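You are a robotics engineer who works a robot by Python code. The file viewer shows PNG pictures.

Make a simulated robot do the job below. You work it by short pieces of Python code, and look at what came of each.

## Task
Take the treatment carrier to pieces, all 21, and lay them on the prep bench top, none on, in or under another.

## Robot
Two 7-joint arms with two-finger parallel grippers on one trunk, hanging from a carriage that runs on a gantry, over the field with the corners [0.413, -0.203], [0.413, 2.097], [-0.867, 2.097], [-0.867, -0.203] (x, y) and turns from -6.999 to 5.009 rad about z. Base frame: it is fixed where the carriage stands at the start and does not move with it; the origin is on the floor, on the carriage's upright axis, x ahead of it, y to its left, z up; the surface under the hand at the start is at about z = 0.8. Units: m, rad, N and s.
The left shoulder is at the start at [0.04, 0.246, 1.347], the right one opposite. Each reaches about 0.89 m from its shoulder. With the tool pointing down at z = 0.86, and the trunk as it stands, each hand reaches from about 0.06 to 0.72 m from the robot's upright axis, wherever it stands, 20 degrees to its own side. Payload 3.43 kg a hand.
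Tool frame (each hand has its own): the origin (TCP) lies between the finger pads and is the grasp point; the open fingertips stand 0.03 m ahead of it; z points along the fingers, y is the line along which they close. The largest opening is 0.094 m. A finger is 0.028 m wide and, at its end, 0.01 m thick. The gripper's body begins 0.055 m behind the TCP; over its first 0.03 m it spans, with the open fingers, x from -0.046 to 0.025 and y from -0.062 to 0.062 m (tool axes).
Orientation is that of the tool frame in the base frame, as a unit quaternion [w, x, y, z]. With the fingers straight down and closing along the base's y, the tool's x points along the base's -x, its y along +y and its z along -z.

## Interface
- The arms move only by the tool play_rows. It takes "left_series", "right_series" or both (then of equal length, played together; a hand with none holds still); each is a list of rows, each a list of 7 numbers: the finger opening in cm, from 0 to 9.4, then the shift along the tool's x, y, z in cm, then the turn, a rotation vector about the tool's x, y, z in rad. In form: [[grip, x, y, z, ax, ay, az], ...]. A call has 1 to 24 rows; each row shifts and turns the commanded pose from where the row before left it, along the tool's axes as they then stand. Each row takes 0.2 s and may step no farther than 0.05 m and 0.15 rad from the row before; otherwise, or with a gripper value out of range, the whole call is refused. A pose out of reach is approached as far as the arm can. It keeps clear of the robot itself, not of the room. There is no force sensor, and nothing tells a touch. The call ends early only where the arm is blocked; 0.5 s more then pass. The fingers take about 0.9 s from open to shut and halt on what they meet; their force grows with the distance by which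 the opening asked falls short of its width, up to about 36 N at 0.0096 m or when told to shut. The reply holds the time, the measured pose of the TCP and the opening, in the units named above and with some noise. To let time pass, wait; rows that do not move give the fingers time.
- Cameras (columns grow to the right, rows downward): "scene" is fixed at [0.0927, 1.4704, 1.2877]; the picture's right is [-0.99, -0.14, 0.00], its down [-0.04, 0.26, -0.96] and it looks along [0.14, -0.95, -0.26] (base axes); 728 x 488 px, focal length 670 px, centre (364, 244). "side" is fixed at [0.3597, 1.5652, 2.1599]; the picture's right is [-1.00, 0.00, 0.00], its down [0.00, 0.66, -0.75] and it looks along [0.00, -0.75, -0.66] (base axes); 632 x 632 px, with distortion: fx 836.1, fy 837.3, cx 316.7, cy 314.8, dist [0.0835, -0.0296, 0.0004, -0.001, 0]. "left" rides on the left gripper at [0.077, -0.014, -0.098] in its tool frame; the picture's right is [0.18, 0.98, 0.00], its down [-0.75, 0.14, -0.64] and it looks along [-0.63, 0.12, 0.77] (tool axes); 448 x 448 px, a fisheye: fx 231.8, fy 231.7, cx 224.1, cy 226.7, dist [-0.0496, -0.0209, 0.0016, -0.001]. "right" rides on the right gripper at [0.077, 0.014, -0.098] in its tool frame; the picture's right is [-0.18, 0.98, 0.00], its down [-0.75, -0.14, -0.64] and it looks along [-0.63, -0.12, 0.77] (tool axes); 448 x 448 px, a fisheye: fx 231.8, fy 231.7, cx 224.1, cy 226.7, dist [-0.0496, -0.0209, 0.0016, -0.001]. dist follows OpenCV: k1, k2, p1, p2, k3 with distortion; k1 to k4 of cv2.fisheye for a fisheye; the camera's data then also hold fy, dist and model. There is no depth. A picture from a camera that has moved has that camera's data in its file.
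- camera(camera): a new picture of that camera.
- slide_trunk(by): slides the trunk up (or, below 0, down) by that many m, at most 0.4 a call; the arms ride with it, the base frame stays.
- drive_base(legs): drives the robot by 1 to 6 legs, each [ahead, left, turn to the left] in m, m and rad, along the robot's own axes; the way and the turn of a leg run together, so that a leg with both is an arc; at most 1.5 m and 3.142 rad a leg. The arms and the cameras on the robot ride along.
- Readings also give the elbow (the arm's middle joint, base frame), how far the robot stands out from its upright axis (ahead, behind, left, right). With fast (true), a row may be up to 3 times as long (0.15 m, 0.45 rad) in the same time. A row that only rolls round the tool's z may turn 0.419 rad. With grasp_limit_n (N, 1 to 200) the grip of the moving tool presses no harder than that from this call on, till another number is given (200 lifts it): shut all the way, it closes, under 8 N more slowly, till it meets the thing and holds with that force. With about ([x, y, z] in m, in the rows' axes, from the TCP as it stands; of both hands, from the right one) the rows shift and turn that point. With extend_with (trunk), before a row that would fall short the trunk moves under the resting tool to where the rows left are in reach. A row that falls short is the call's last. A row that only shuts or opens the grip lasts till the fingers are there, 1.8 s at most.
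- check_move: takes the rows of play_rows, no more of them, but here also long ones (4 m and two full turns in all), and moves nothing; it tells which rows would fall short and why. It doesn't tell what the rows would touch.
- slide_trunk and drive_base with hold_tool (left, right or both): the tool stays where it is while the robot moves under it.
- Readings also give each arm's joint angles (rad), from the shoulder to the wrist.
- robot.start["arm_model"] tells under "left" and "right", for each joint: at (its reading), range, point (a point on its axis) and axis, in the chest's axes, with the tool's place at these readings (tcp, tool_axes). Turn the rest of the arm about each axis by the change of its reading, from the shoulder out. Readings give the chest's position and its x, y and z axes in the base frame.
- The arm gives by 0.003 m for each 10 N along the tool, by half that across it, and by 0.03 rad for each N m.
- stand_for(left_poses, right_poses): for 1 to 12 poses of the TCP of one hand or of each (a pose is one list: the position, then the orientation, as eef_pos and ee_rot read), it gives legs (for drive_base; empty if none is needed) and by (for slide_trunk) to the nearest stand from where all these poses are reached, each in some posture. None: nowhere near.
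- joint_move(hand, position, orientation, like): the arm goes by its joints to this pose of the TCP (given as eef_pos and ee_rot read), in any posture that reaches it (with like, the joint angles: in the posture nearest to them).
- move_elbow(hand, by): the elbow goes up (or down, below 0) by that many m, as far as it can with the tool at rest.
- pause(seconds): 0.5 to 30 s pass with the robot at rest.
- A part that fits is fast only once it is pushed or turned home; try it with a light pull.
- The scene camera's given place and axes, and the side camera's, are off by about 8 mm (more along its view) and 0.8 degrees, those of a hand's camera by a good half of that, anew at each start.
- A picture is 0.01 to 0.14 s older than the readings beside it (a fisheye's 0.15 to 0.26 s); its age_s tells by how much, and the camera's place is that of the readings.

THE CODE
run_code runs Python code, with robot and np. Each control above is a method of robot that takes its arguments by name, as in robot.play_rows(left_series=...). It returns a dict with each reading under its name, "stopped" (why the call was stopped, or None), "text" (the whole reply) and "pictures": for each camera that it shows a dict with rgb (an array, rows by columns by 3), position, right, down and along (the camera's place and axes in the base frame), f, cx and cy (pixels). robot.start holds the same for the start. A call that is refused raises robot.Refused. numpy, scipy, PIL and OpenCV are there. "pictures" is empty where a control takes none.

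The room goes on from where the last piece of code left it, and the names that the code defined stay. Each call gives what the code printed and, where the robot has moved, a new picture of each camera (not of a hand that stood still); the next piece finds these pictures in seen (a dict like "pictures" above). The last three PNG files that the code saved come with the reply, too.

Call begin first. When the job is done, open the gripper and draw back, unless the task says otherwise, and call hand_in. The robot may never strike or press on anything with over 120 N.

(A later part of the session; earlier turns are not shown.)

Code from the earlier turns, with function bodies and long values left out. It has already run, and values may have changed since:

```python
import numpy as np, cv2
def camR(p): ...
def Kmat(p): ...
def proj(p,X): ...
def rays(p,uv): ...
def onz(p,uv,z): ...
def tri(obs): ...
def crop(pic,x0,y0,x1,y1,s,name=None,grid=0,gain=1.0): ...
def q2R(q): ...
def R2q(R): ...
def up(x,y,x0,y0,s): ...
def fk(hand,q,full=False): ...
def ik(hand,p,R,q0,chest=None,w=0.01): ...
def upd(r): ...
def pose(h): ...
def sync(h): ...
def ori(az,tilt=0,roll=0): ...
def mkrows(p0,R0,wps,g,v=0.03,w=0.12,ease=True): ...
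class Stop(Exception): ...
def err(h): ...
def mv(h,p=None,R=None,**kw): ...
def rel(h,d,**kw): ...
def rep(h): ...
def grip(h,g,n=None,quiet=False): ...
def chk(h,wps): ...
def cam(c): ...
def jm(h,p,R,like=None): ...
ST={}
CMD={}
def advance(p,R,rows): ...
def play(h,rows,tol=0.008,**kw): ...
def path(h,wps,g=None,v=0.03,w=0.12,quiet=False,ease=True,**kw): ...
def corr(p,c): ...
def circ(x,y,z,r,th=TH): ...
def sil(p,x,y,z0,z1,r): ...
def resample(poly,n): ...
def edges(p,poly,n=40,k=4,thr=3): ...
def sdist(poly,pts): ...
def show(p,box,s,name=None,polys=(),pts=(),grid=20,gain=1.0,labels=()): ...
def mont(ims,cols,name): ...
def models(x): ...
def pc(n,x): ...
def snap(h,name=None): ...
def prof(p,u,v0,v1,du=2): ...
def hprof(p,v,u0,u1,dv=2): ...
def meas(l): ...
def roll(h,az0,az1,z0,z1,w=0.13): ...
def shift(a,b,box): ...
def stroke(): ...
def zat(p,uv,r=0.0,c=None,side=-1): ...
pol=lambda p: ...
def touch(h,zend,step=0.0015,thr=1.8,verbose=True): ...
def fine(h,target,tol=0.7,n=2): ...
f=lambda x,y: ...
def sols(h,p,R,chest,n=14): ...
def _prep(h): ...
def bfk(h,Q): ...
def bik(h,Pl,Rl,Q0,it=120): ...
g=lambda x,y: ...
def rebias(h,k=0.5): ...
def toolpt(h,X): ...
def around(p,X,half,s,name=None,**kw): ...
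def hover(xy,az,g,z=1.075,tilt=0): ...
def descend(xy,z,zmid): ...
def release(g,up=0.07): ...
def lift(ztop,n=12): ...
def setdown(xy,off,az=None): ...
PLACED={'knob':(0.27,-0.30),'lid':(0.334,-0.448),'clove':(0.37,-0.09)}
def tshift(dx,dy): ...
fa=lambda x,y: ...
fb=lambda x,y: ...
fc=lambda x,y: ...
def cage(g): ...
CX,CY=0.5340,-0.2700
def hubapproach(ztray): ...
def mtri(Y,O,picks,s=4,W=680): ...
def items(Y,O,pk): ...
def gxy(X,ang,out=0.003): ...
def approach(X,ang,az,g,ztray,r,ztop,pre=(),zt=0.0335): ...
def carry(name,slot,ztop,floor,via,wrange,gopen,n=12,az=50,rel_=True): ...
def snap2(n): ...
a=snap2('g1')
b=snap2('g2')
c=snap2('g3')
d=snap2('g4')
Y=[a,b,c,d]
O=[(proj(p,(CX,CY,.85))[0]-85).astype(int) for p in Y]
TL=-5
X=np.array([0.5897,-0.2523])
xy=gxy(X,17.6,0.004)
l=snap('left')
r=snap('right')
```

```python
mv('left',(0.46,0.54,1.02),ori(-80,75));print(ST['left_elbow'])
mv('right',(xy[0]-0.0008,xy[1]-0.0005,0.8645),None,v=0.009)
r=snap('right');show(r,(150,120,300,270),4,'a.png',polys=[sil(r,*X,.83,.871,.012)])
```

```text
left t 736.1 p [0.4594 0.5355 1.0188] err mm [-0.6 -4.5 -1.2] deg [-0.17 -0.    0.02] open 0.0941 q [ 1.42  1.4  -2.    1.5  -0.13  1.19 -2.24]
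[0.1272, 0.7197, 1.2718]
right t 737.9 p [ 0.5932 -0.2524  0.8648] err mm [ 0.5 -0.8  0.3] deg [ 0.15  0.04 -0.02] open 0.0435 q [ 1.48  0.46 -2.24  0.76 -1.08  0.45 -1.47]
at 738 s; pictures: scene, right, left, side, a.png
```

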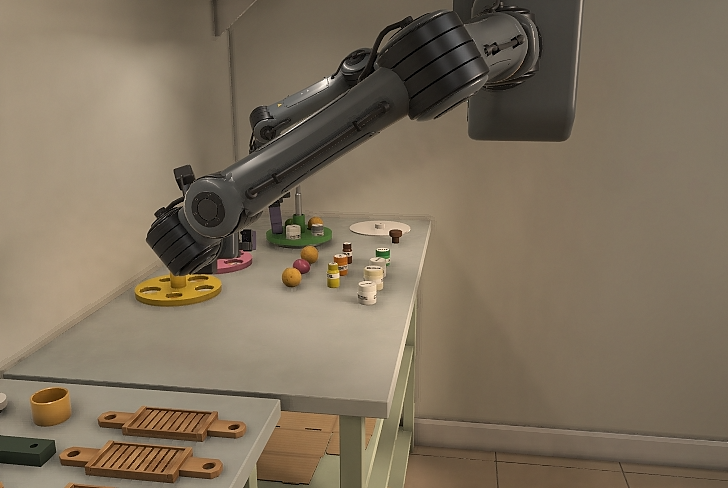

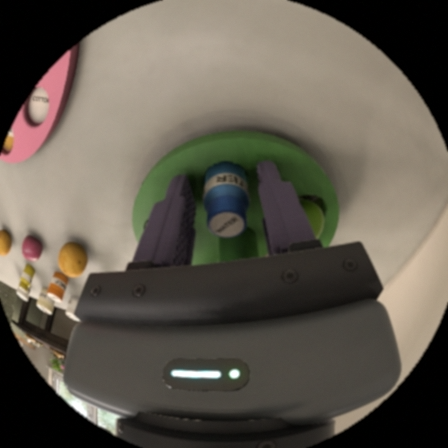

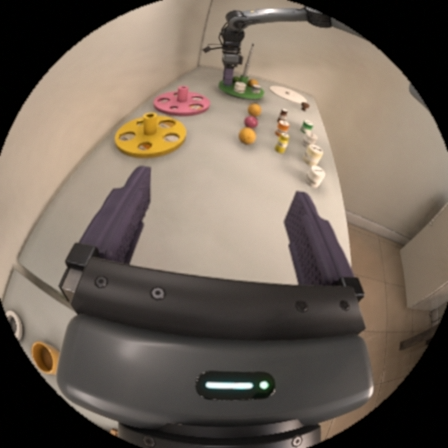

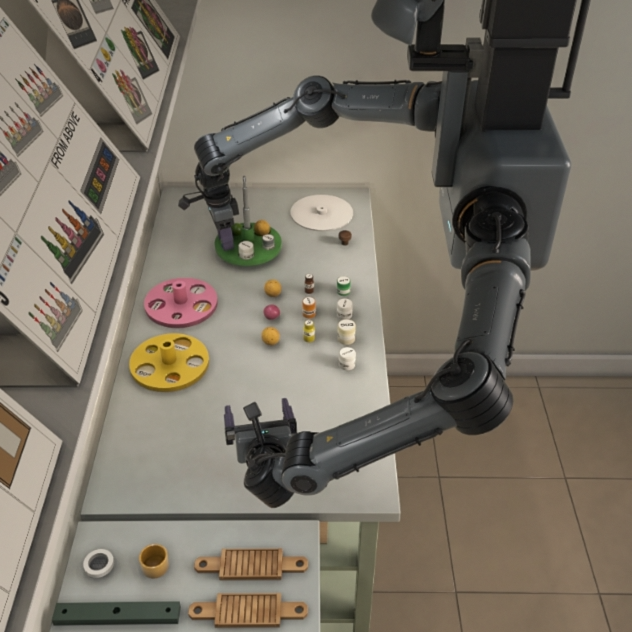

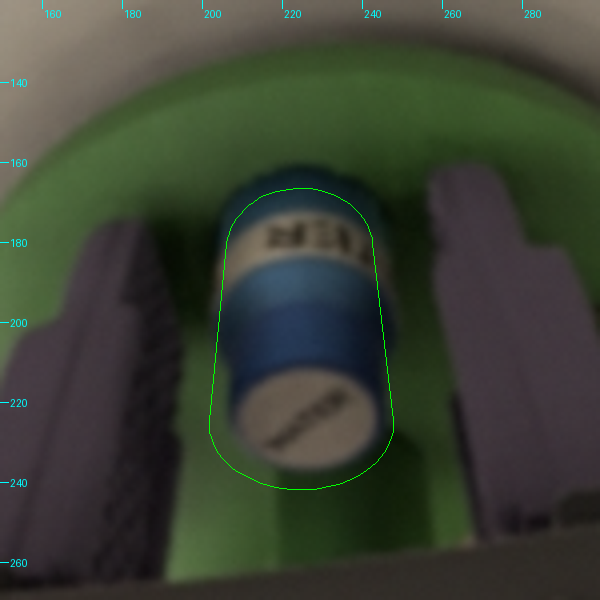

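```python
def setdown(xy,off,az=None):
    h='right'
    mv(h,(xy[0],xy[1],0.8+off+0.02),None,v=0.02,quiet=True);rebias(h)
    mv(h,(xy[0],xy[1],0.8+off+0.005),None,v=0.005,quiet=True)
    log=[]
    while True:
        rel(h,[0,0,-0.0015],v=0.002,quiet=True);c=CMD[h][0][2];m=pose(h)[0][2];log.append((round(float(c),4),float(m)))
        if (m-c>0.002 and c<0.8+off) or m-c>0.004 or c<0.8+off-0.004: break
    print(log,'contact offset',round(m-0.8,4),'expected',round(off,4),'open',ST['right_opening'])
def carry(name,slot,ztop,floor,via,wrange,gopen,n=12,az=50,rel_=True,tl=TL):
    zg=lift(ztop,n);o=ST['right_opening'];assert wrange[0]<o<wrange[1],o
    path('right',list(via)+[((slot[0],slot[1],0.93),ori(az,tl))],w=0.145)
    assert abs(ST['right_opening']-o)<0.002
    off=zg-floor;setdown(slot,off)
    assert pose('right')[0][2]-0.8-off<0.0035
    PLACED[name]=slot
    if rel_:
        release(gopen,up=0.08);r=snap('right');return [show(r,(150,90,300,240),3)]
    return []
def approachG(X,ang,az,g,r,ztop,pre=(),zt=0.0345,out=0.004):
    xy=gxy(X,ang,out);ztray=0.83
    if pre: path('right',list(pre),w=0.145,quiet=True)
    hover(xy,az,g,z=1.08)
    mv('right',(*xy,0.985),ori(az,TL),v=0.02,quiet=True);rebias('right')
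    mv('right',(*xy,0.915),None,v=0.014,quiet=True);rebias('right')
    a=snap('right')
    mv('right',(*xy,ztray+zt),None,v=0.009);print(ST['right_elbow'],ST['stands out'])
    b=snap('right')
    return [show(a,(150,100,300,250),4,polys=[sil(a,*X,ztray,ztop,r)]),show(b,(150,120,300,270),4,polys=[sil(b,*X,ztray,ztop,r)])]
i0=carry('water',(0.37,0.18),1.0,0.8207,[((0.58,-0.13,1.01),ori(30,0)),((0.44,0.08,0.98),ori(45,0))],(0.02,0.03),4.6)
i1=approachG((0.534,-0.2112),90,90,5.6,0.019,0.8565,pre=[((0.44,0.02,1.02),ori(65,0)),((0.51,-0.13,1.07),ori(80,0))])
mont(i0+i1,3,'a.png')
```

```text
right t 739.9 p [ 0.5933 -0.2519  0.8649] err mm [ 0.6 -0.3  0.4] deg [ 0.03  0.02 -0.02] open 0.0259 q [ 1.48  0.46 -2.24  0.76 -1.08  0.45 -1.47]
right t 743.7 p [ 0.5909 -0.2524  1.0004] err mm [-1.8 -0.8  0.4] deg [ 0.03  0.02 -0.02] open 0.0259 q [ 1.77  0.57 -2.2   1.   -1.3   0.43 -1.48]
right t 749.4 p [0.3684 0.1791 0.928 ] err mm [-1.6 -0.9 -2. ] deg [-0.22  0.34  0.35] open 0.0259 q [ 1.62 -0.02 -1.97  1.68 -1.23  0.08 -0.77]
[(0.8477, 0.8502), (0.8462, 0.8473), (0.8447, 0.8453), (0.8432, 0.8451), (0.8417, 0.8451)] contact offset 0.0451 expected 0.0442 open 0.0259
right t 756.3 p [0.3708 0.1797 0.8449] err mm [ 0.8 -0.3  0.5] deg [-0.05  0.22  0.29] open 0.0458 q [ 1.49 -0.09 -2.1   1.52 -1.11  0.01 -0.85]
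right t 763.4 p [ 0.5358 -0.2077  1.0797] err mm [ 1.8 -0.5 -0.3] deg [-0.08 -0.08  0.16] open 0.0561 q [ 2.08  0.76 -2.25  1.55 -1.26  0.37 -2.43]
right t 769.0 p [ 0.5348 -0.2059  0.8653] err mm [0.8 1.3 0.8] deg [-0.28  0.06  0.11] open 0.0561 q [ 1.6   0.65 -2.22  1.34 -1.01  0.09 -2.42]
[0.3232, -0.2872, 1.2892] [0.593, 0.094, 0.636, 0.514]
at 769 s; pictures: scene, right, side, a.png
```

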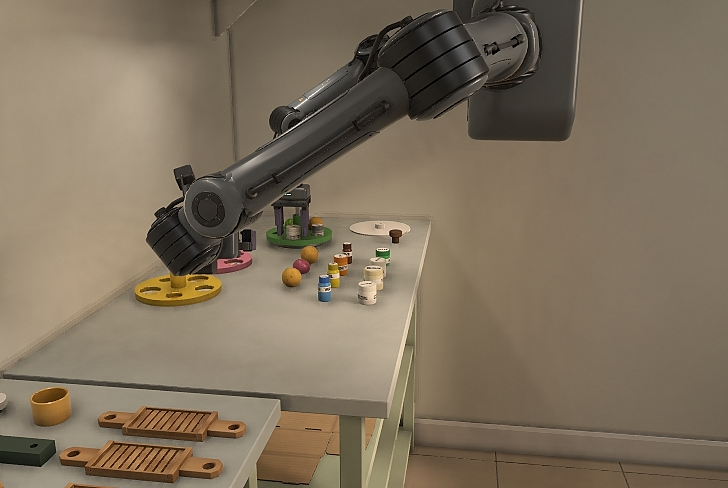

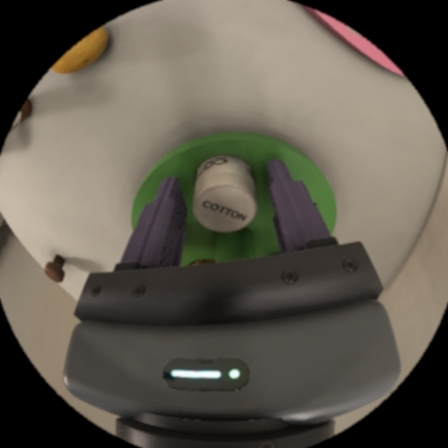

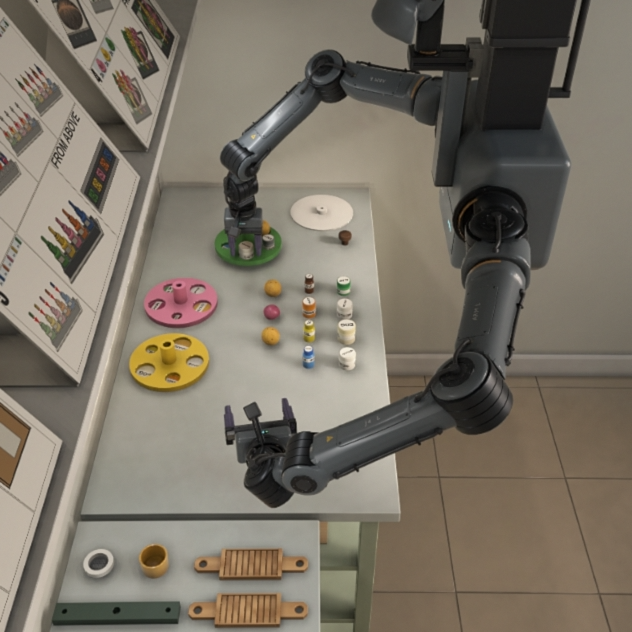

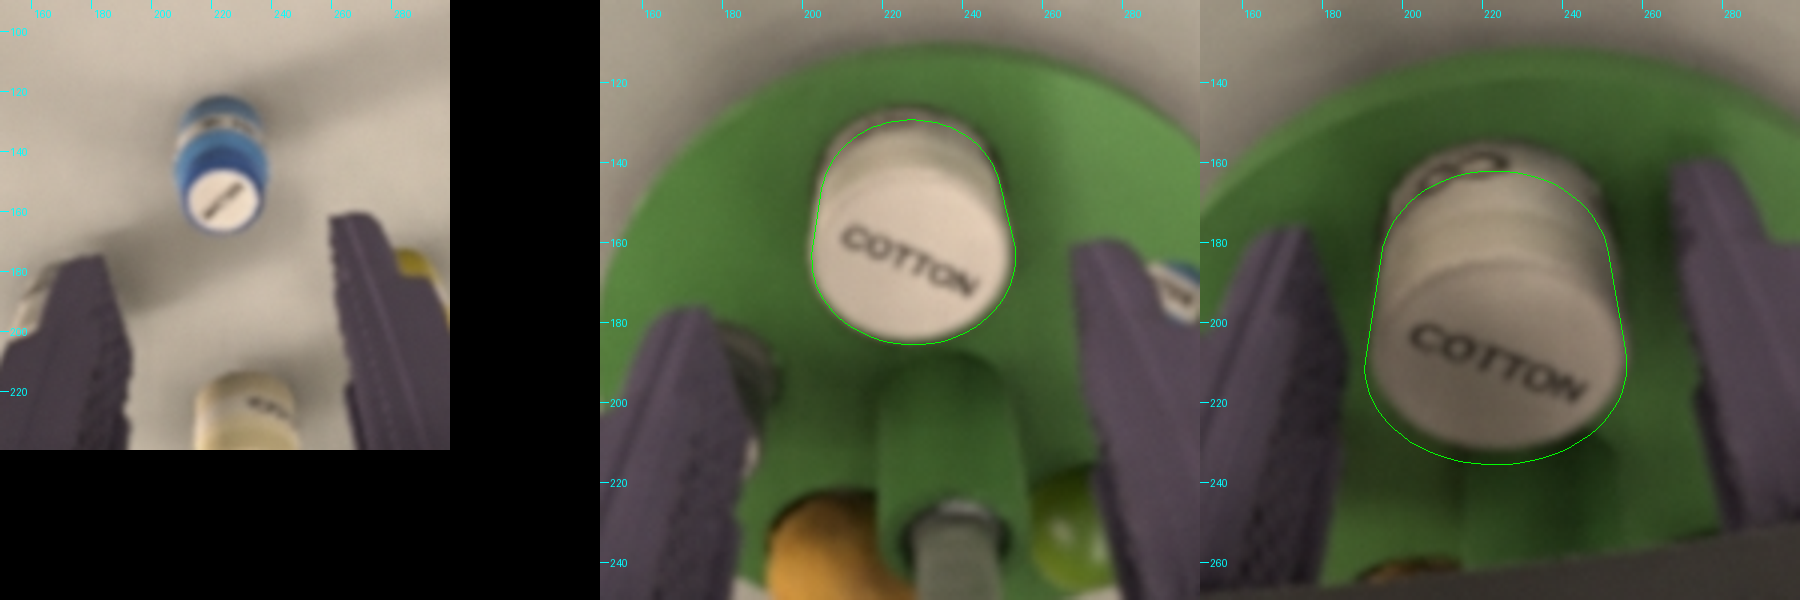

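```python
i0=carry('cotton3',(0.28,0.27),0.98,0.8207,[((0.48,-0.08,0.99),ori(70,0)),((0.35,0.20,0.96),ori(55,0))],(0.033,0.042),5.6)
i1=approachG((0.4789,-0.2507),161,-199,4.9,0.0155,0.8527,pre=[((0.38,0.14,0.98),ori(30,0)),((0.45,-0.04,1.04),ori(-30,0)),((0.47,-0.17,1.085),ori(-115,0))])
mont(i0+i1,3,'a.png')
```

```text
right t 771.0 p [ 0.5349 -0.2059  0.8653] err mm [0.9 1.3 0.8] deg [-0.28  0.06  0.11] open 0.0372 q [ 1.6   0.65 -2.22  1.34 -1.01  0.09 -2.42]
right t 774.4 p [ 0.5306 -0.2066  0.9812] err mm [-3.4  0.6  1.2] deg [-0.36 -0.02  0.12] open 0.0372 q [ 1.83  0.74 -2.17  1.52 -1.22  0.14 -2.4 ]
right t 780.4 p [0.2799 0.2717 0.9292] err mm [-0.1  1.7 -0.8] deg [-0.13 -0.13  0.21] open 0.0372 q [ 1.6  -0.31 -1.92  1.63 -1.26  0.08 -0.52]
[(0.8481, 0.847), (0.8466, 0.848), (0.8451, 0.8478), (0.8436, 0.846)] contact offset 0.046 expected 0.0446 open 0.0377
right t 787.1 p [0.2801 0.2699 0.8439] err mm [ 0.1 -0.1 -1.4] deg [-0.26 -0.14 -0.34] open 0.0563 q [ 1.43 -0.35 -2.06  1.49 -1.18 -0.02 -0.6 ]
right t 799.5 p [ 0.4752 -0.2482  1.08  ] err mm [0.1 1.2 0. ] deg [-0.23  0.04 -0.34] open 0.0499 q [ 2.12  1.   -2.17  1.75 -1.4   0.26  2.58]
right t 805.5 p [ 0.4747 -0.2506  0.8639] err mm [-0.4 -1.2 -0.6] deg [-0.01 -0.11  0.08] open 0.0496 q [ 1.55  0.99 -2.08  1.63 -0.99 -0.11  2.52]
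[0.2434, -0.37, 1.2731] [0.523, 0.094, 0.638, 0.594]
at 806 s; pictures: scene, right, side, a.png
```

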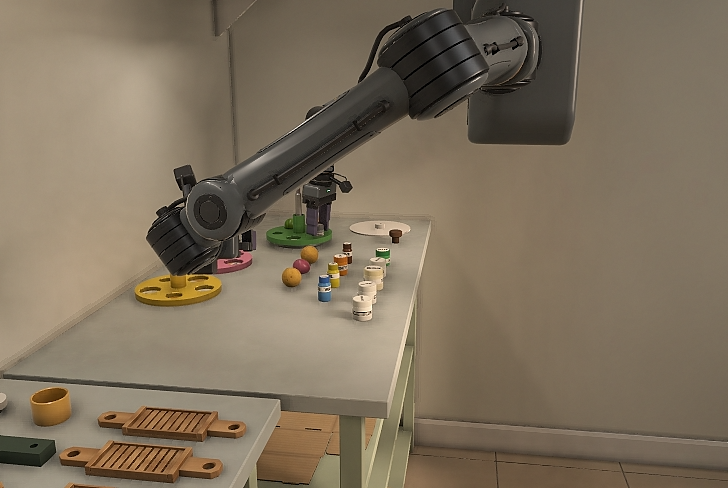

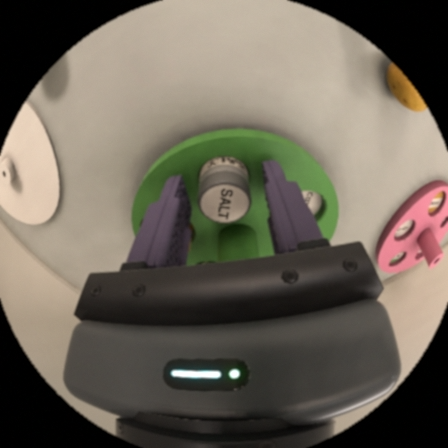

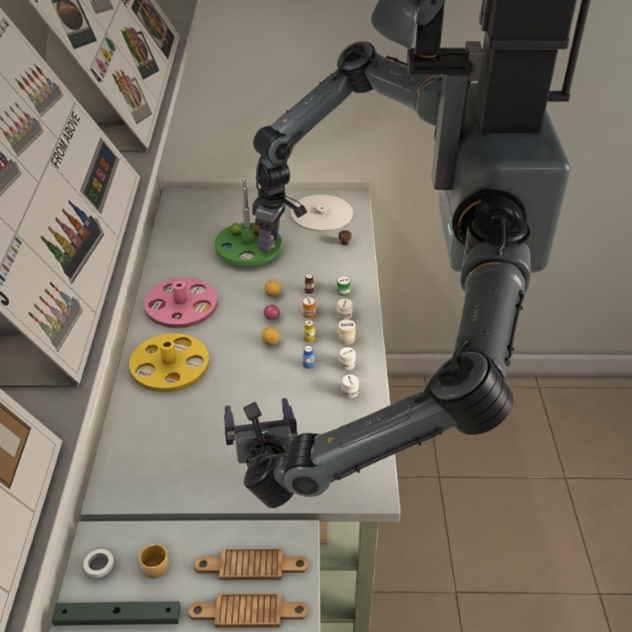

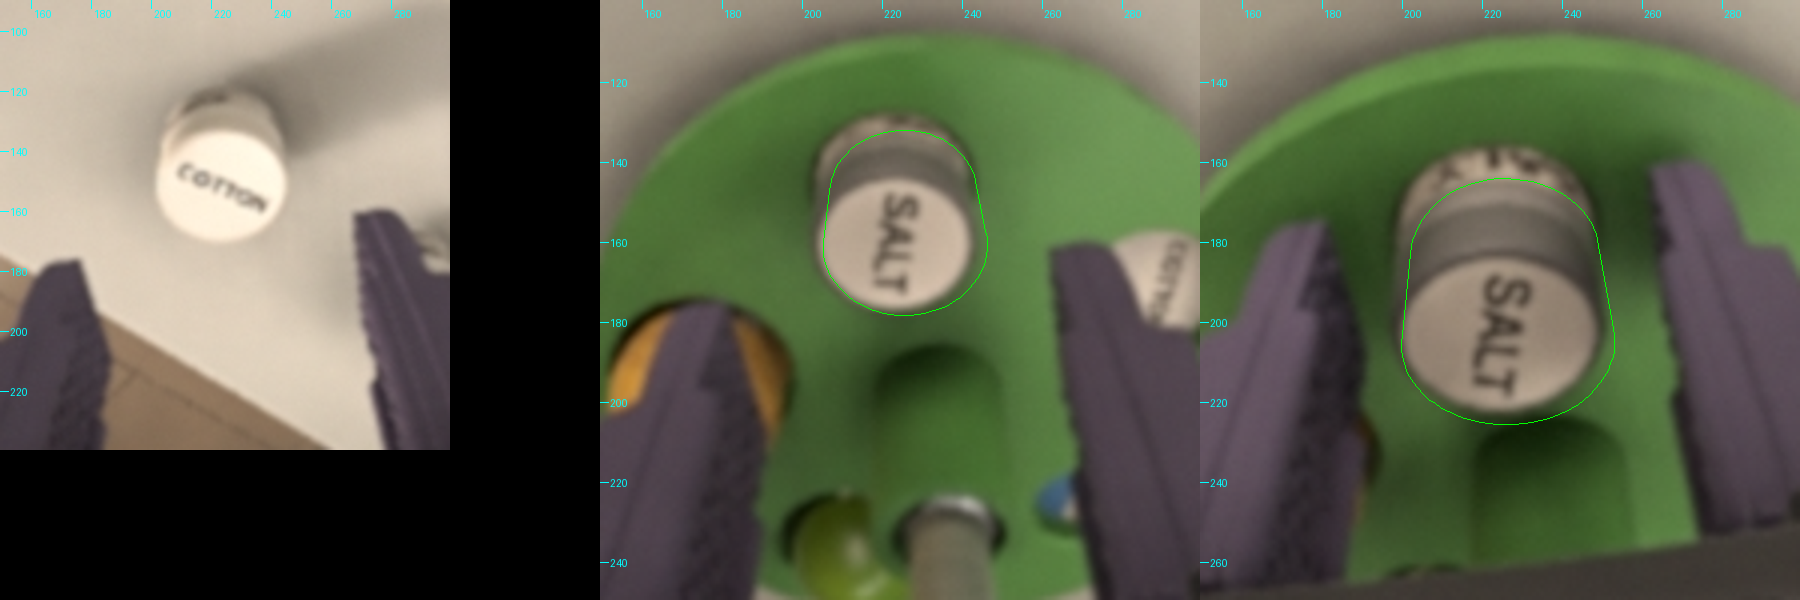

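```python
tshift(0,-0.0008)
i0=carry('salt',(0.37,0.27),1.0,0.8207,[((0.465,-0.235,1.085),ori(-195,0)),((0.46,-0.12,1.08),ori(-110,0)),((0.44,0.04,1.02),ori(-20,0)),((0.40,0.20,0.96),ori(40,0))],(0.027,0.036),5.0)
i1=approachG((0.4990,-0.3153),-128,-128,6.0,0.021,0.85,pre=[((0.42,0.14,0.98),ori(25,0)),((0.45,-0.04,1.04),ori(-10,0)),((0.48,-0.17,1.085),ori(-70,0))],zt=0.034,out=0.0035)
mont(i0+i1,3,'a.png')
```

```text
right t 807.9 p [ 0.4741 -0.2523  0.8637] err mm [-0.8 -2.1 -0.8] deg [-0.03 -0.22  0.08] open 0.0314 q [ 1.55  1.   -2.08  1.63 -0.99 -0.11  2.51]
right t 811.6 p [ 0.4766 -0.2504  1.0001] err mm [ 1.7 -0.2  0.1] deg [-0.03 -0.22  0.08] open 0.0313 q [ 1.79  1.09 -1.96  1.78 -1.31 -0.02  2.57]
right t 821.9 p [0.3675 0.2684 0.9262] err mm [-2.5 -1.6 -3.8] deg [0.03 0.08 0.2 ] open 0.0313 q [ 1.71 -0.32 -2.06  1.43 -1.11  0.28 -0.7 ]
[(0.8465, 0.8457), (0.845, 0.8457), (0.8435, 0.8452), (0.842, 0.845)] contact offset 0.045 expected 0.043 open 0.0314
right t 828.1 p [0.3686 0.2701 0.8436] err mm [-1.4  0.1 -0.7] deg [-0.08  0.01  0.08] open 0.0504 q [ 1.47 -0.34 -2.09  1.24 -1.15  0.12 -0.84]
right t 838.6 p [ 0.4953 -0.3182  1.0819] err mm [-1.5 -0.1  1.9] deg [-0.15  0.05  0.21] open 0.0603 q [ 2.12  1.01 -2.22  1.53 -1.41  0.28  1.09]
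right t 844.2 p [ 0.4967 -0.3174  0.863 ] err mm [-0.1  0.7 -1. ] deg [-0.07  0.12  0.09] open 0.0603 q [ 1.59  1.   -2.17  1.38 -0.93  0.16  1.07]
[0.24, -0.371, 1.2767] [0.553, 0.094, 0.638, 0.593]
at 844 s; pictures: scene, right, side, a.png
```

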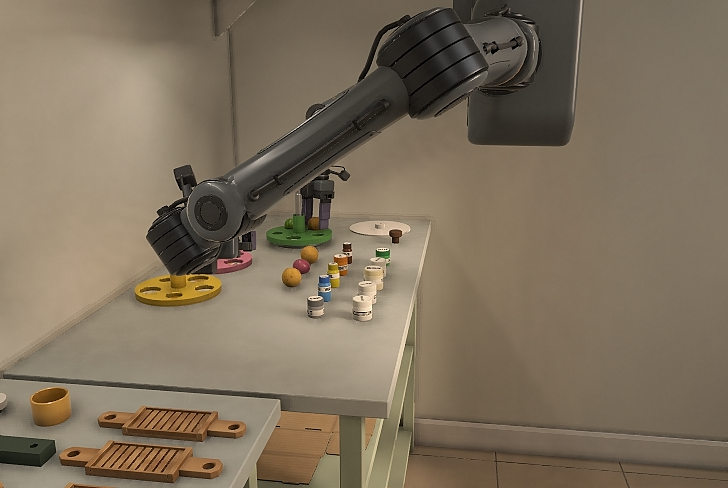

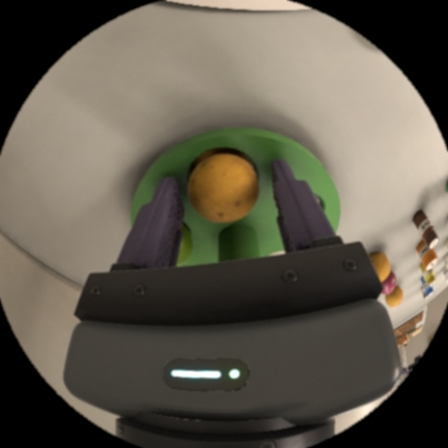

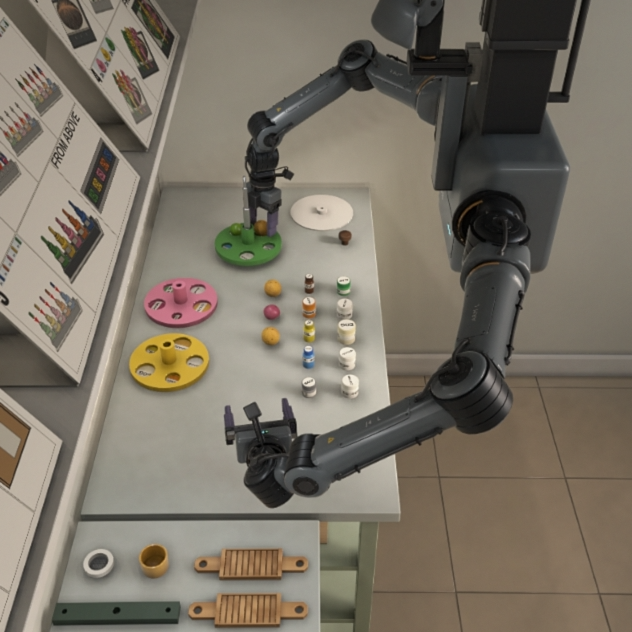

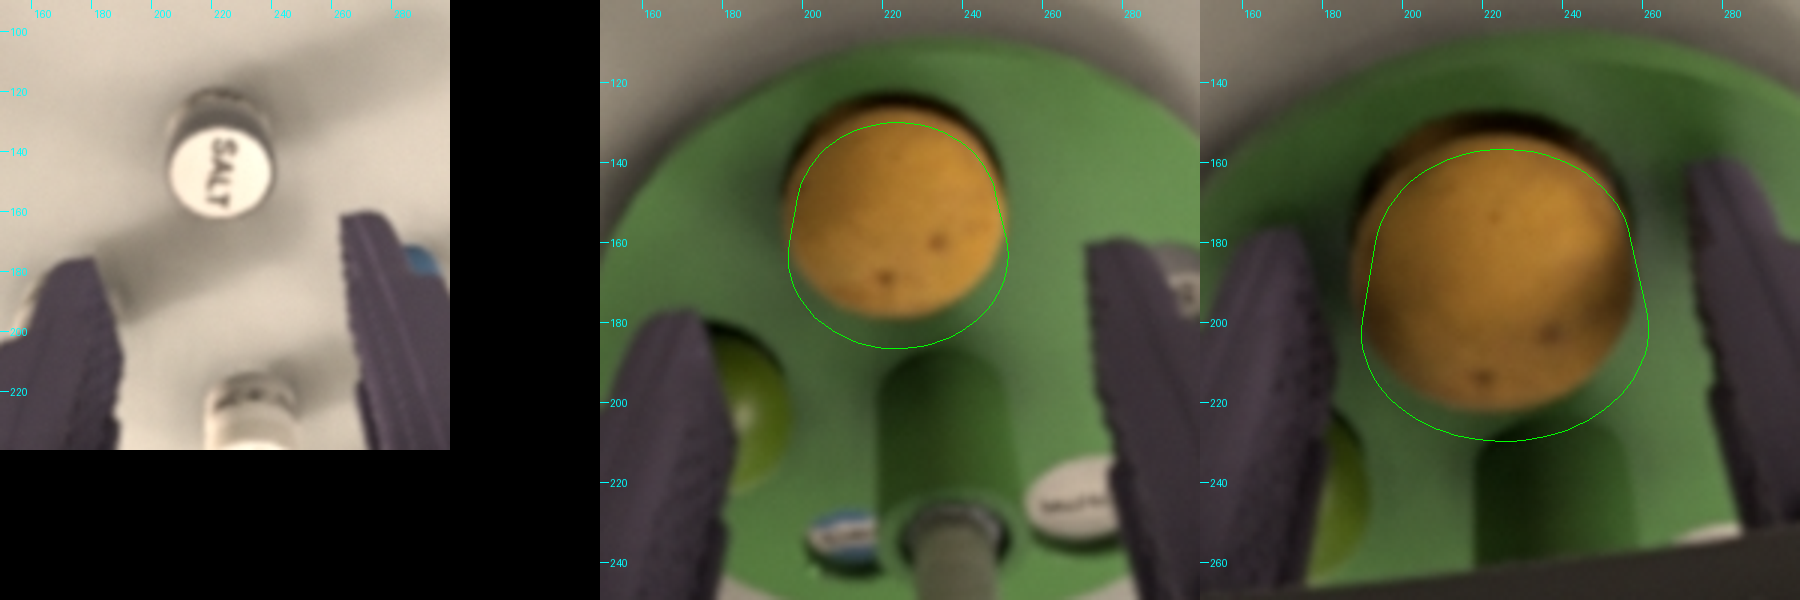

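```python
tshift(0.001,-0.001)
carry('potato3',(0.46,0.28),1.0,0.8207,[((0.485,-0.32,1.09),ori(-128,0)),((0.46,-0.17,1.09),ori(-70,0)),((0.46,0.04,1.02),ori(10,0))],(0.036,0.047),6.0,n=9,rel_=False)
mont(cage(5.2),2,'a.png')
```

```text
right t 846.7 p [ 0.498  -0.3185  0.8631] err mm [ 1.   1.  -0.8] deg [-0.07  0.12  0.09] open 0.0424 q [ 1.59  1.   -2.17  1.37 -0.93  0.16  1.07]
right t 850.4 p [ 0.4962 -0.3184  0.9983] err mm [-0.8  1.1 -1.7] deg [ 0.03  0.18 -0.06] open 0.0424 q [ 1.9   1.1  -2.13  1.53 -1.23  0.2   1.08]
right t 859.1 p [0.4611 0.2791 0.9298] err mm [ 1.1 -0.9 -0.2] deg [0.13 0.12 0.1 ] open 0.0424 q [ 1.58 -0.41 -2.02  0.9  -1.29  0.33 -1.12]
NOT PLAYED: right hand would fall short: row 5 (row 5: joint 2, 5 at its end (1 is at the shoulder); short by 0.012 m and 0.0 rad; the last pose is in reach with the trunk moved by -0.05 m; with extend_with the robot looks for a place from which the rows are in reach)
Traceback (most recent call last):
  File "code91", line 3, in <module>
    carry('potato3',(0.46,0.28),1.0,0.8207,[((0.485,-0.32,1.09),ori(-128,0)),((0.46,-0.17,1.09),ori(-70,0)),((0.46,0.04,1.02),ori(10,0))],(0.036,0.047),6.0,n=9,rel_=False)
    ~~~~~^^^^^^^^^^^^^^^^^^^^^^^^^^^^^^^^^^^^^^^^^^^^^^^^^^^^^^^^^^^^^^^^^^^^^^^^^^^^^^^^^^^^^^^^^^^^^^^^^^^^^^^^^^^^^^^^^^^^^^^^^^^^^^^^^^^^^^^^^^^^^^^^^^^^^^^^^^^^^^^^^^
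  File "code88", line 15, in carry
    off=zg-floor;setdown(slot,off)
                 ~~~~~~~^^^^^^^^^^
  File "code88", line 4, in setdown
    mv(h,(xy[0],xy[1],0.8+off+0.02),None,v=0.02,quiet=True);rebias(h)
    ~~^^^^^^^^^^^^^^^^^^^^^^^^^^^^^^^^^^^^^^^^^^^^^^^^^^^^^
Stop: reach
at 859 s; pictures: scene, right, side
```

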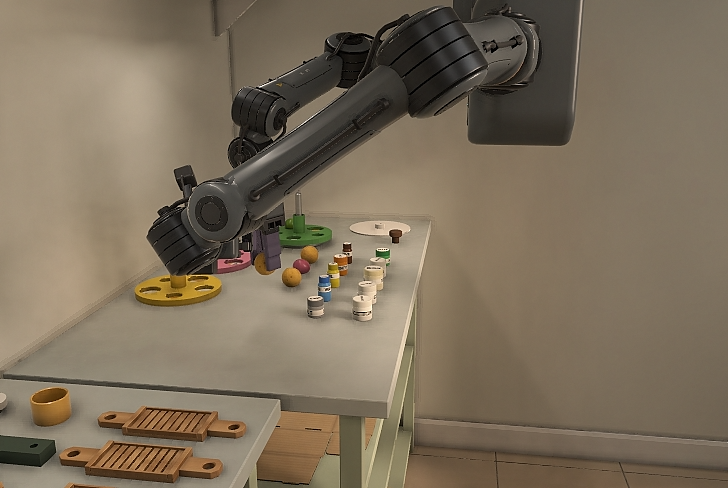

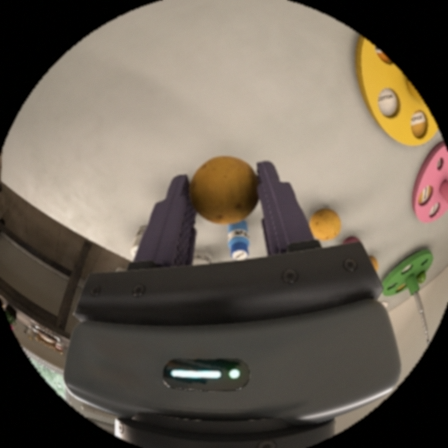

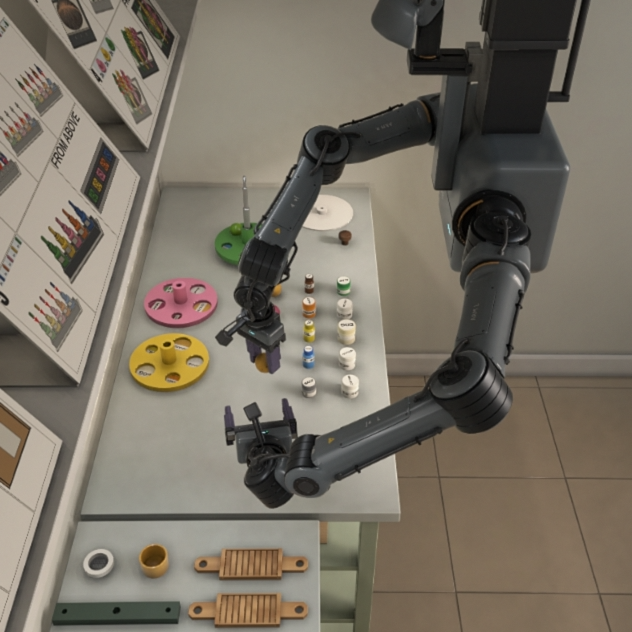

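```python
mv('right',(0.46,0.19,0.93),ori(50,TL))
off=0.8631-0.8207
setdown((0.46,0.19),off);PLACED['potato3']=(0.46,0.19)
mont(cage(5.2),2,'a.png')
```

```text
right t 860.5 p [0.4603 0.1895 0.9295] err mm [ 0.3 -0.5 -0.5] deg [ 0.27  0.06 -0.16] open 0.0424 q [ 1.61 -0.1  -1.96  1.3  -1.27  0.19 -1.05]
[(0.8459, 0.8453), (0.8444, 0.8456), (0.8429, 0.8424), (0.8414, 0.8424), (0.8399, 0.8423)] contact offset 0.0423 expected 0.0424 open 0.0424
right t 867.0 p [0.4588 0.1892 0.8419] err mm [-1.2 -0.8  0.3] deg [ 0.04 -0.07 -0.15] open 0.0523 q [ 1.45 -0.16 -2.07  1.13 -1.16  0.13 -1.12]
at 869 s; pictures: scene, right, side, a.png
```

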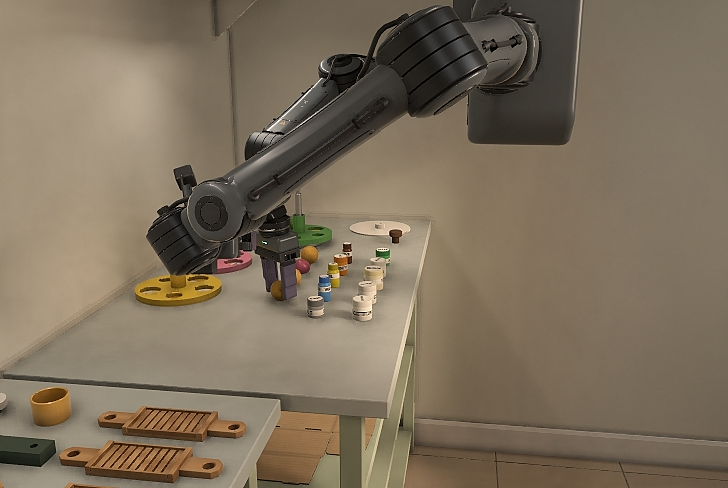

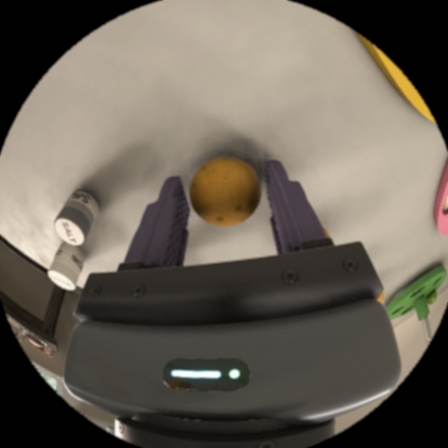

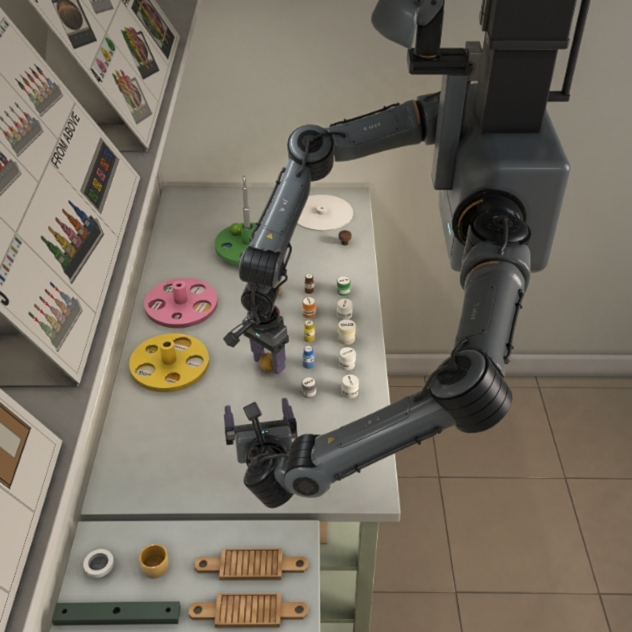

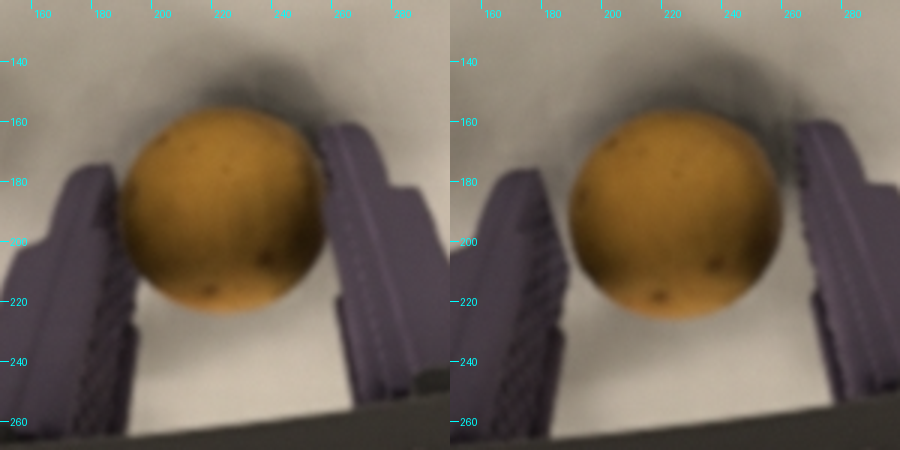

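```python
grip('right',6.0,quiet=True);rel('right',[0,0,0.08],v=0.015,quiet=True);rebias('right')
i1=approachG((0.5675,-0.3125),-52,-52,5.5,0.0175,0.845,pre=[((0.46,0.02,1.03),ori(20,0)),((0.50,-0.17,1.09),ori(-10,0))],zt=0.0335,out=0.004)
mont(i1,2,'a.png')
```

```text
right t 877.5 p [ 0.5712 -0.3164  1.0807] err mm [ 1.2 -0.7  0.7] deg [ 0.21 -0.1  -0.05] open 0.0551 q [ 2.    0.77 -2.28  1.16 -1.33  0.44 -0.33]
right t 882.9 p [ 0.5677 -0.3149  0.8631] err mm [-2.3  0.8 -0.4] deg [-0.01 -0.01 -0.  ] open 0.0551 q [ 1.49  0.64 -2.21  0.82 -1.03  0.48 -0.37]
[0.3207, -0.2853, 1.2533] [0.637, 0.094, 0.638, 0.56]
at 883 s; pictures: scene, right, side, a.png
```

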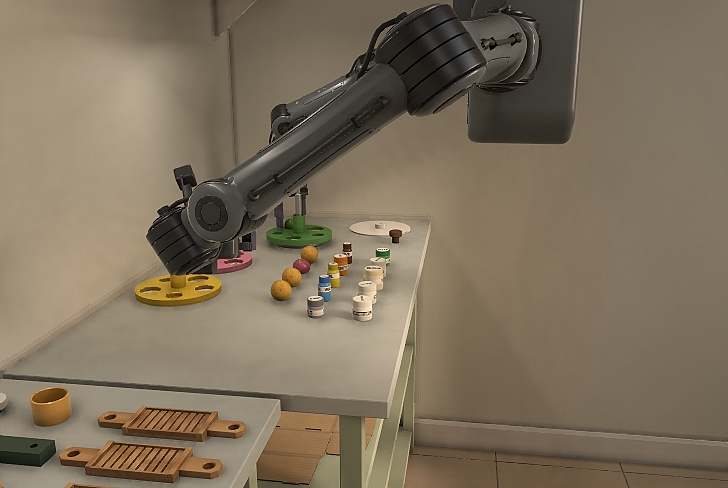

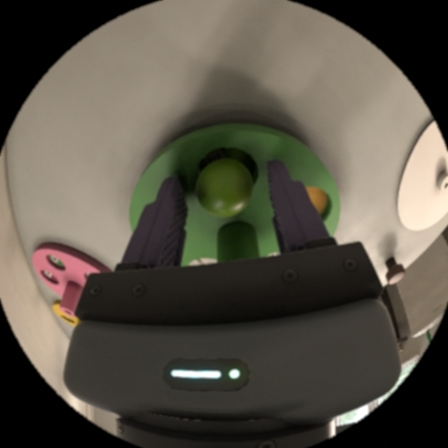

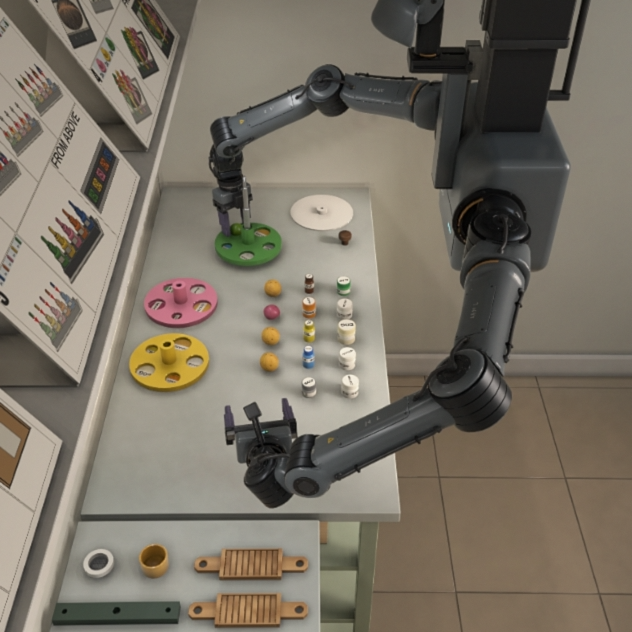

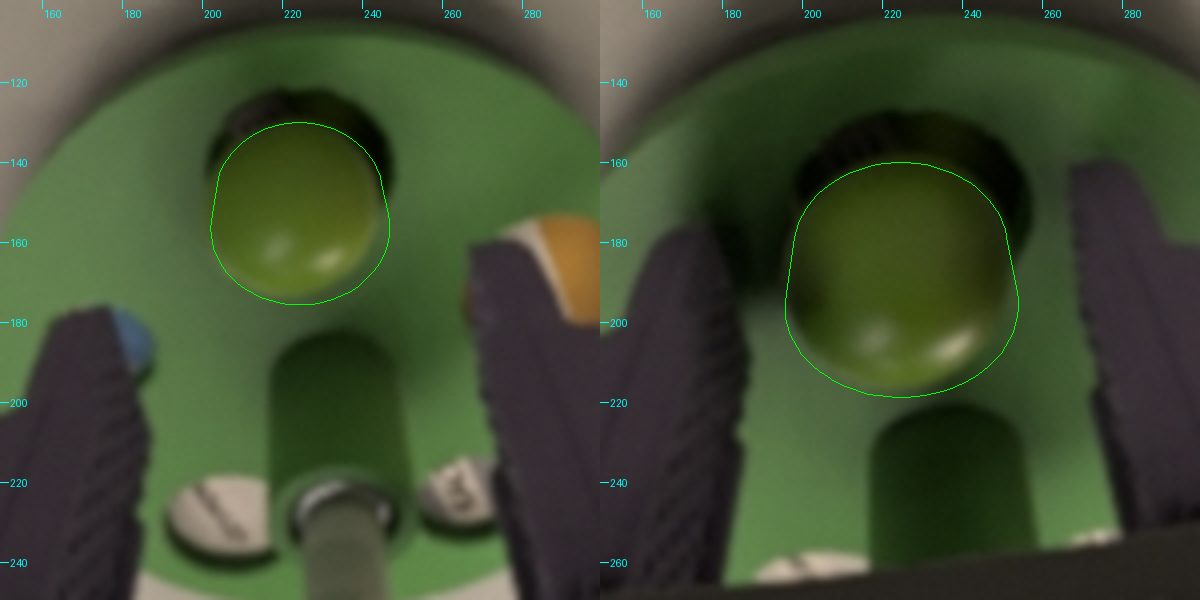

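```python
rel('right',[0.0006,-0.0003,-0.001],v=0.003)
grip('right',0,n=10);zg=pose('right')[0][2];r1=snap('right')
rel('right',[0,0,0.02],v=0.004);upd(robot.pause(seconds=1));rep('right');r2=snap('right')
mont([show(k,(150,120,300,270),4,gain=1.5) for k in (r1,r2)],2,'a.png')
print(chk('right',[((0.571,-0.317,1.0),ori(-52,TL)),((0.575,-0.32,1.095),ori(-52,0)),((0.53,-0.12,1.09),ori(0,0)),((0.55,0.065,0.93),ori(45,TL)),((0.55,0.065,0.835),ori(45,TL))]))
```

```text
right t 883.6 p [ 0.5695 -0.3166  0.8625] err mm [-1.1 -0.6  0. ] deg [-0.01 -0.01 -0.  ] open 0.0551 q [ 1.49  0.64 -2.21  0.81 -1.03  0.48 -0.37]
right t 885.5 p [ 0.5695 -0.3166  0.8625] err mm [-1.1 -0.6  0. ] deg [-0.01 -0.01 -0.  ] open 0.0357 q [ 1.49  0.64 -2.21  0.81 -1.03  0.48 -0.37]
right t 887.4 p [ 0.5696 -0.3162  0.8828] err mm [-1.  -0.2  0.3] deg [-0.01 -0.01 -0.  ] open 0.0357 q [ 1.54  0.67 -2.2   0.86 -1.07  0.47 -0.38]
right t 888.4 p [ 0.5695 -0.3163  0.8826] err mm [-1.1 -0.3  0.1] deg [-0.01 -0.01 -0.  ] open 0.0357 q [ 1.54  0.67 -2.2   0.86 -1.07  0.47 -0.38]
every row is in reach
at 888 s; pictures: scene, right, side, a.png
```

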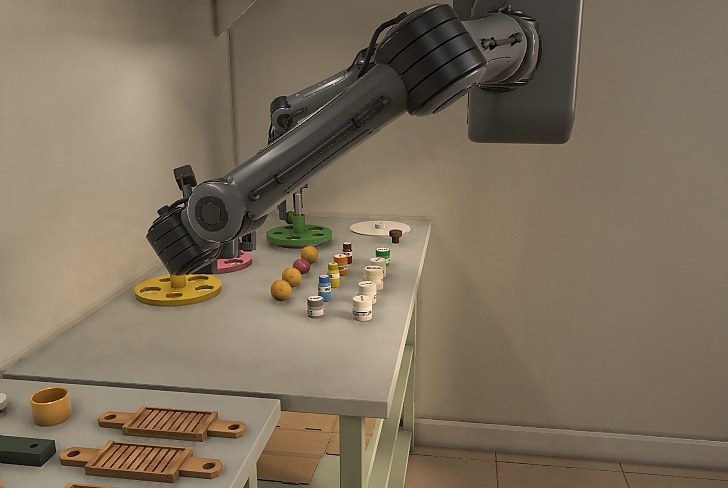

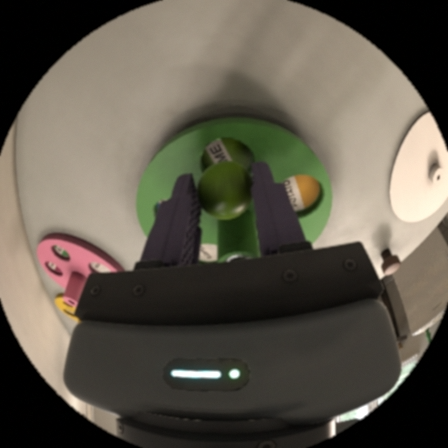

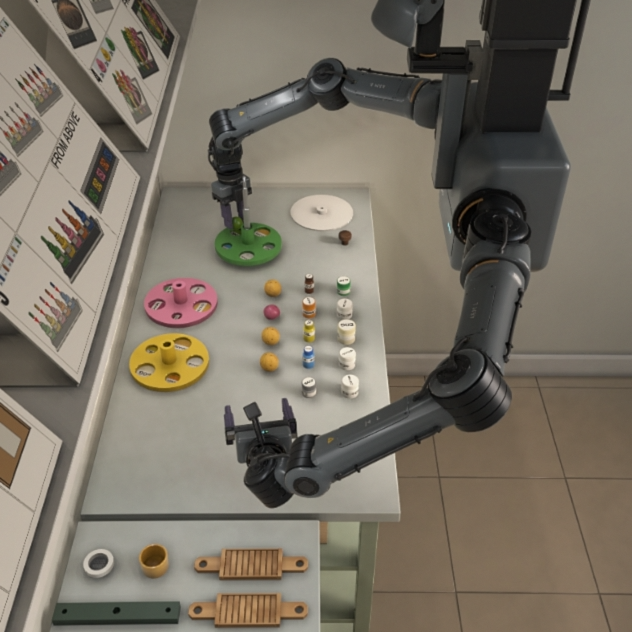

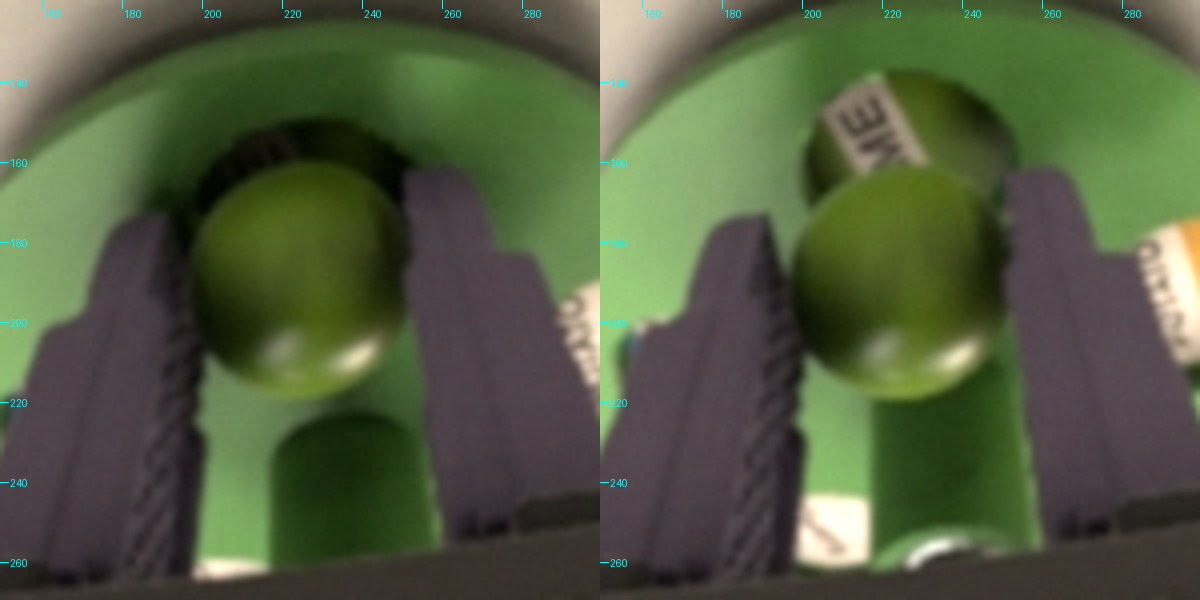

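```python
path('right',[((0.571,-0.317,1.0),ori(-52,TL))],v=0.02,quiet=True)
path('right',[((0.575,-0.32,1.095),ori(-52,0)),((0.53,-0.12,1.09),ori(0,0)),((0.55,0.065,0.93),ori(10,TL))],w=0.145)
assert abs(ST['right_opening']-0.0357)<0.002
setdown((0.55,0.065),zg-0.8207);PLACED['lime']=(0.55,0.065)
mont(cage(4.6),2,'a.png')
```

```text
right t 896.3 p [0.5492 0.0633 0.9299] err mm [-0.8 -1.7 -0.1] deg [-0.01 -0.17 -0.12] open 0.0357 q [ 1.66  0.12 -2.12  1.19 -1.15  0.34 -0.66]
[(0.8453, 0.8465), (0.8438, 0.8448), (0.8423, 0.8448), (0.8408, 0.843)] contact offset 0.043 expected 0.0418 open 0.035
right t 902.9 p [0.5506 0.0649 0.8426] err mm [ 0.6 -0.1  0.3] deg [-0.23 -0.14  0.15] open 0.046 q [ 1.48  0.03 -2.19  0.98 -1.05  0.31 -0.72]
at 904 s; pictures: scene, right, side, a.png
```

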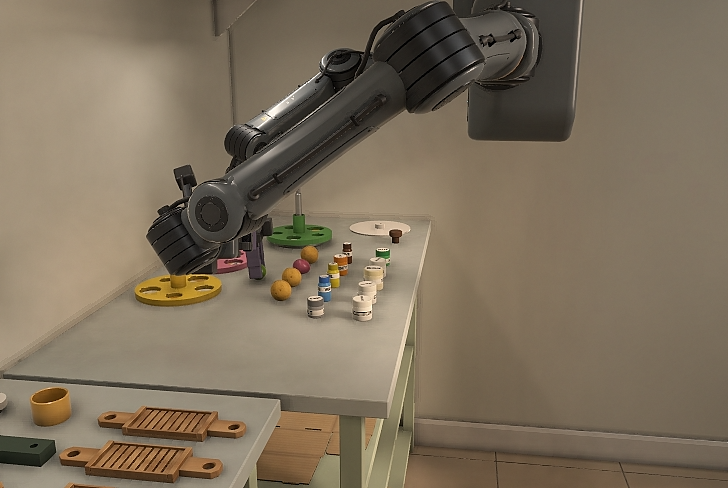

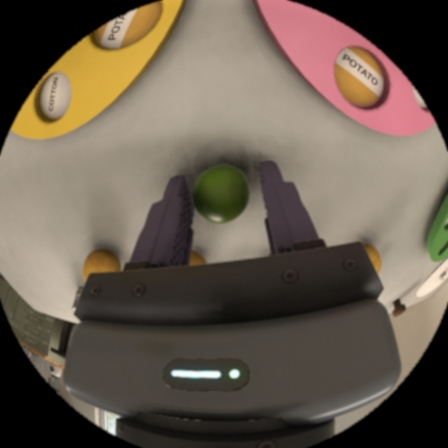

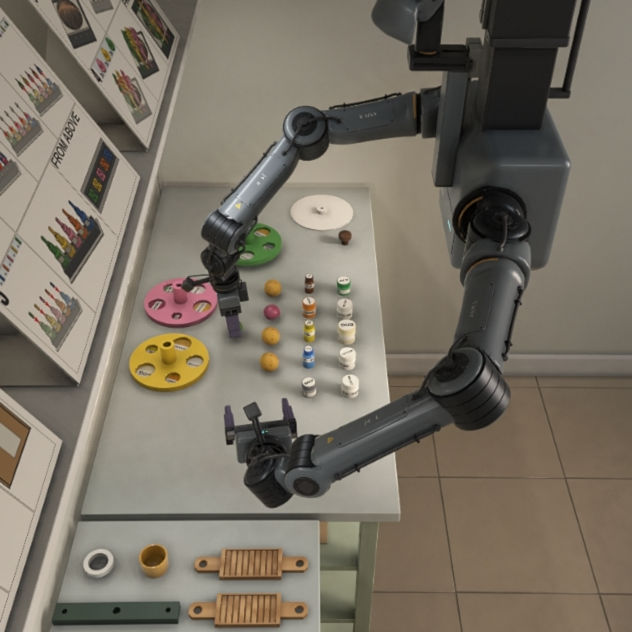

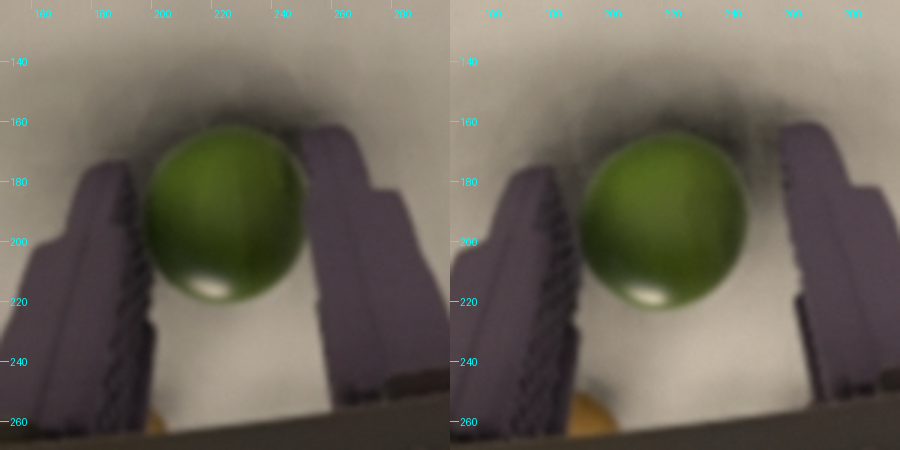

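```python
ims=[]
for g_ in (5.5,6.6):
    grip('right',g_,quiet=True);upd(robot.pause(seconds=2));ims.append(show(snap('right'),(150,120,300,270),3))
upd(robot.pause(seconds=3));ims.append(show(snap('right'),(150,120,300,270),3))
mont(ims,3,'a.png')
```

```text
at 913 s; pictures: scene, right, side, a.png
```

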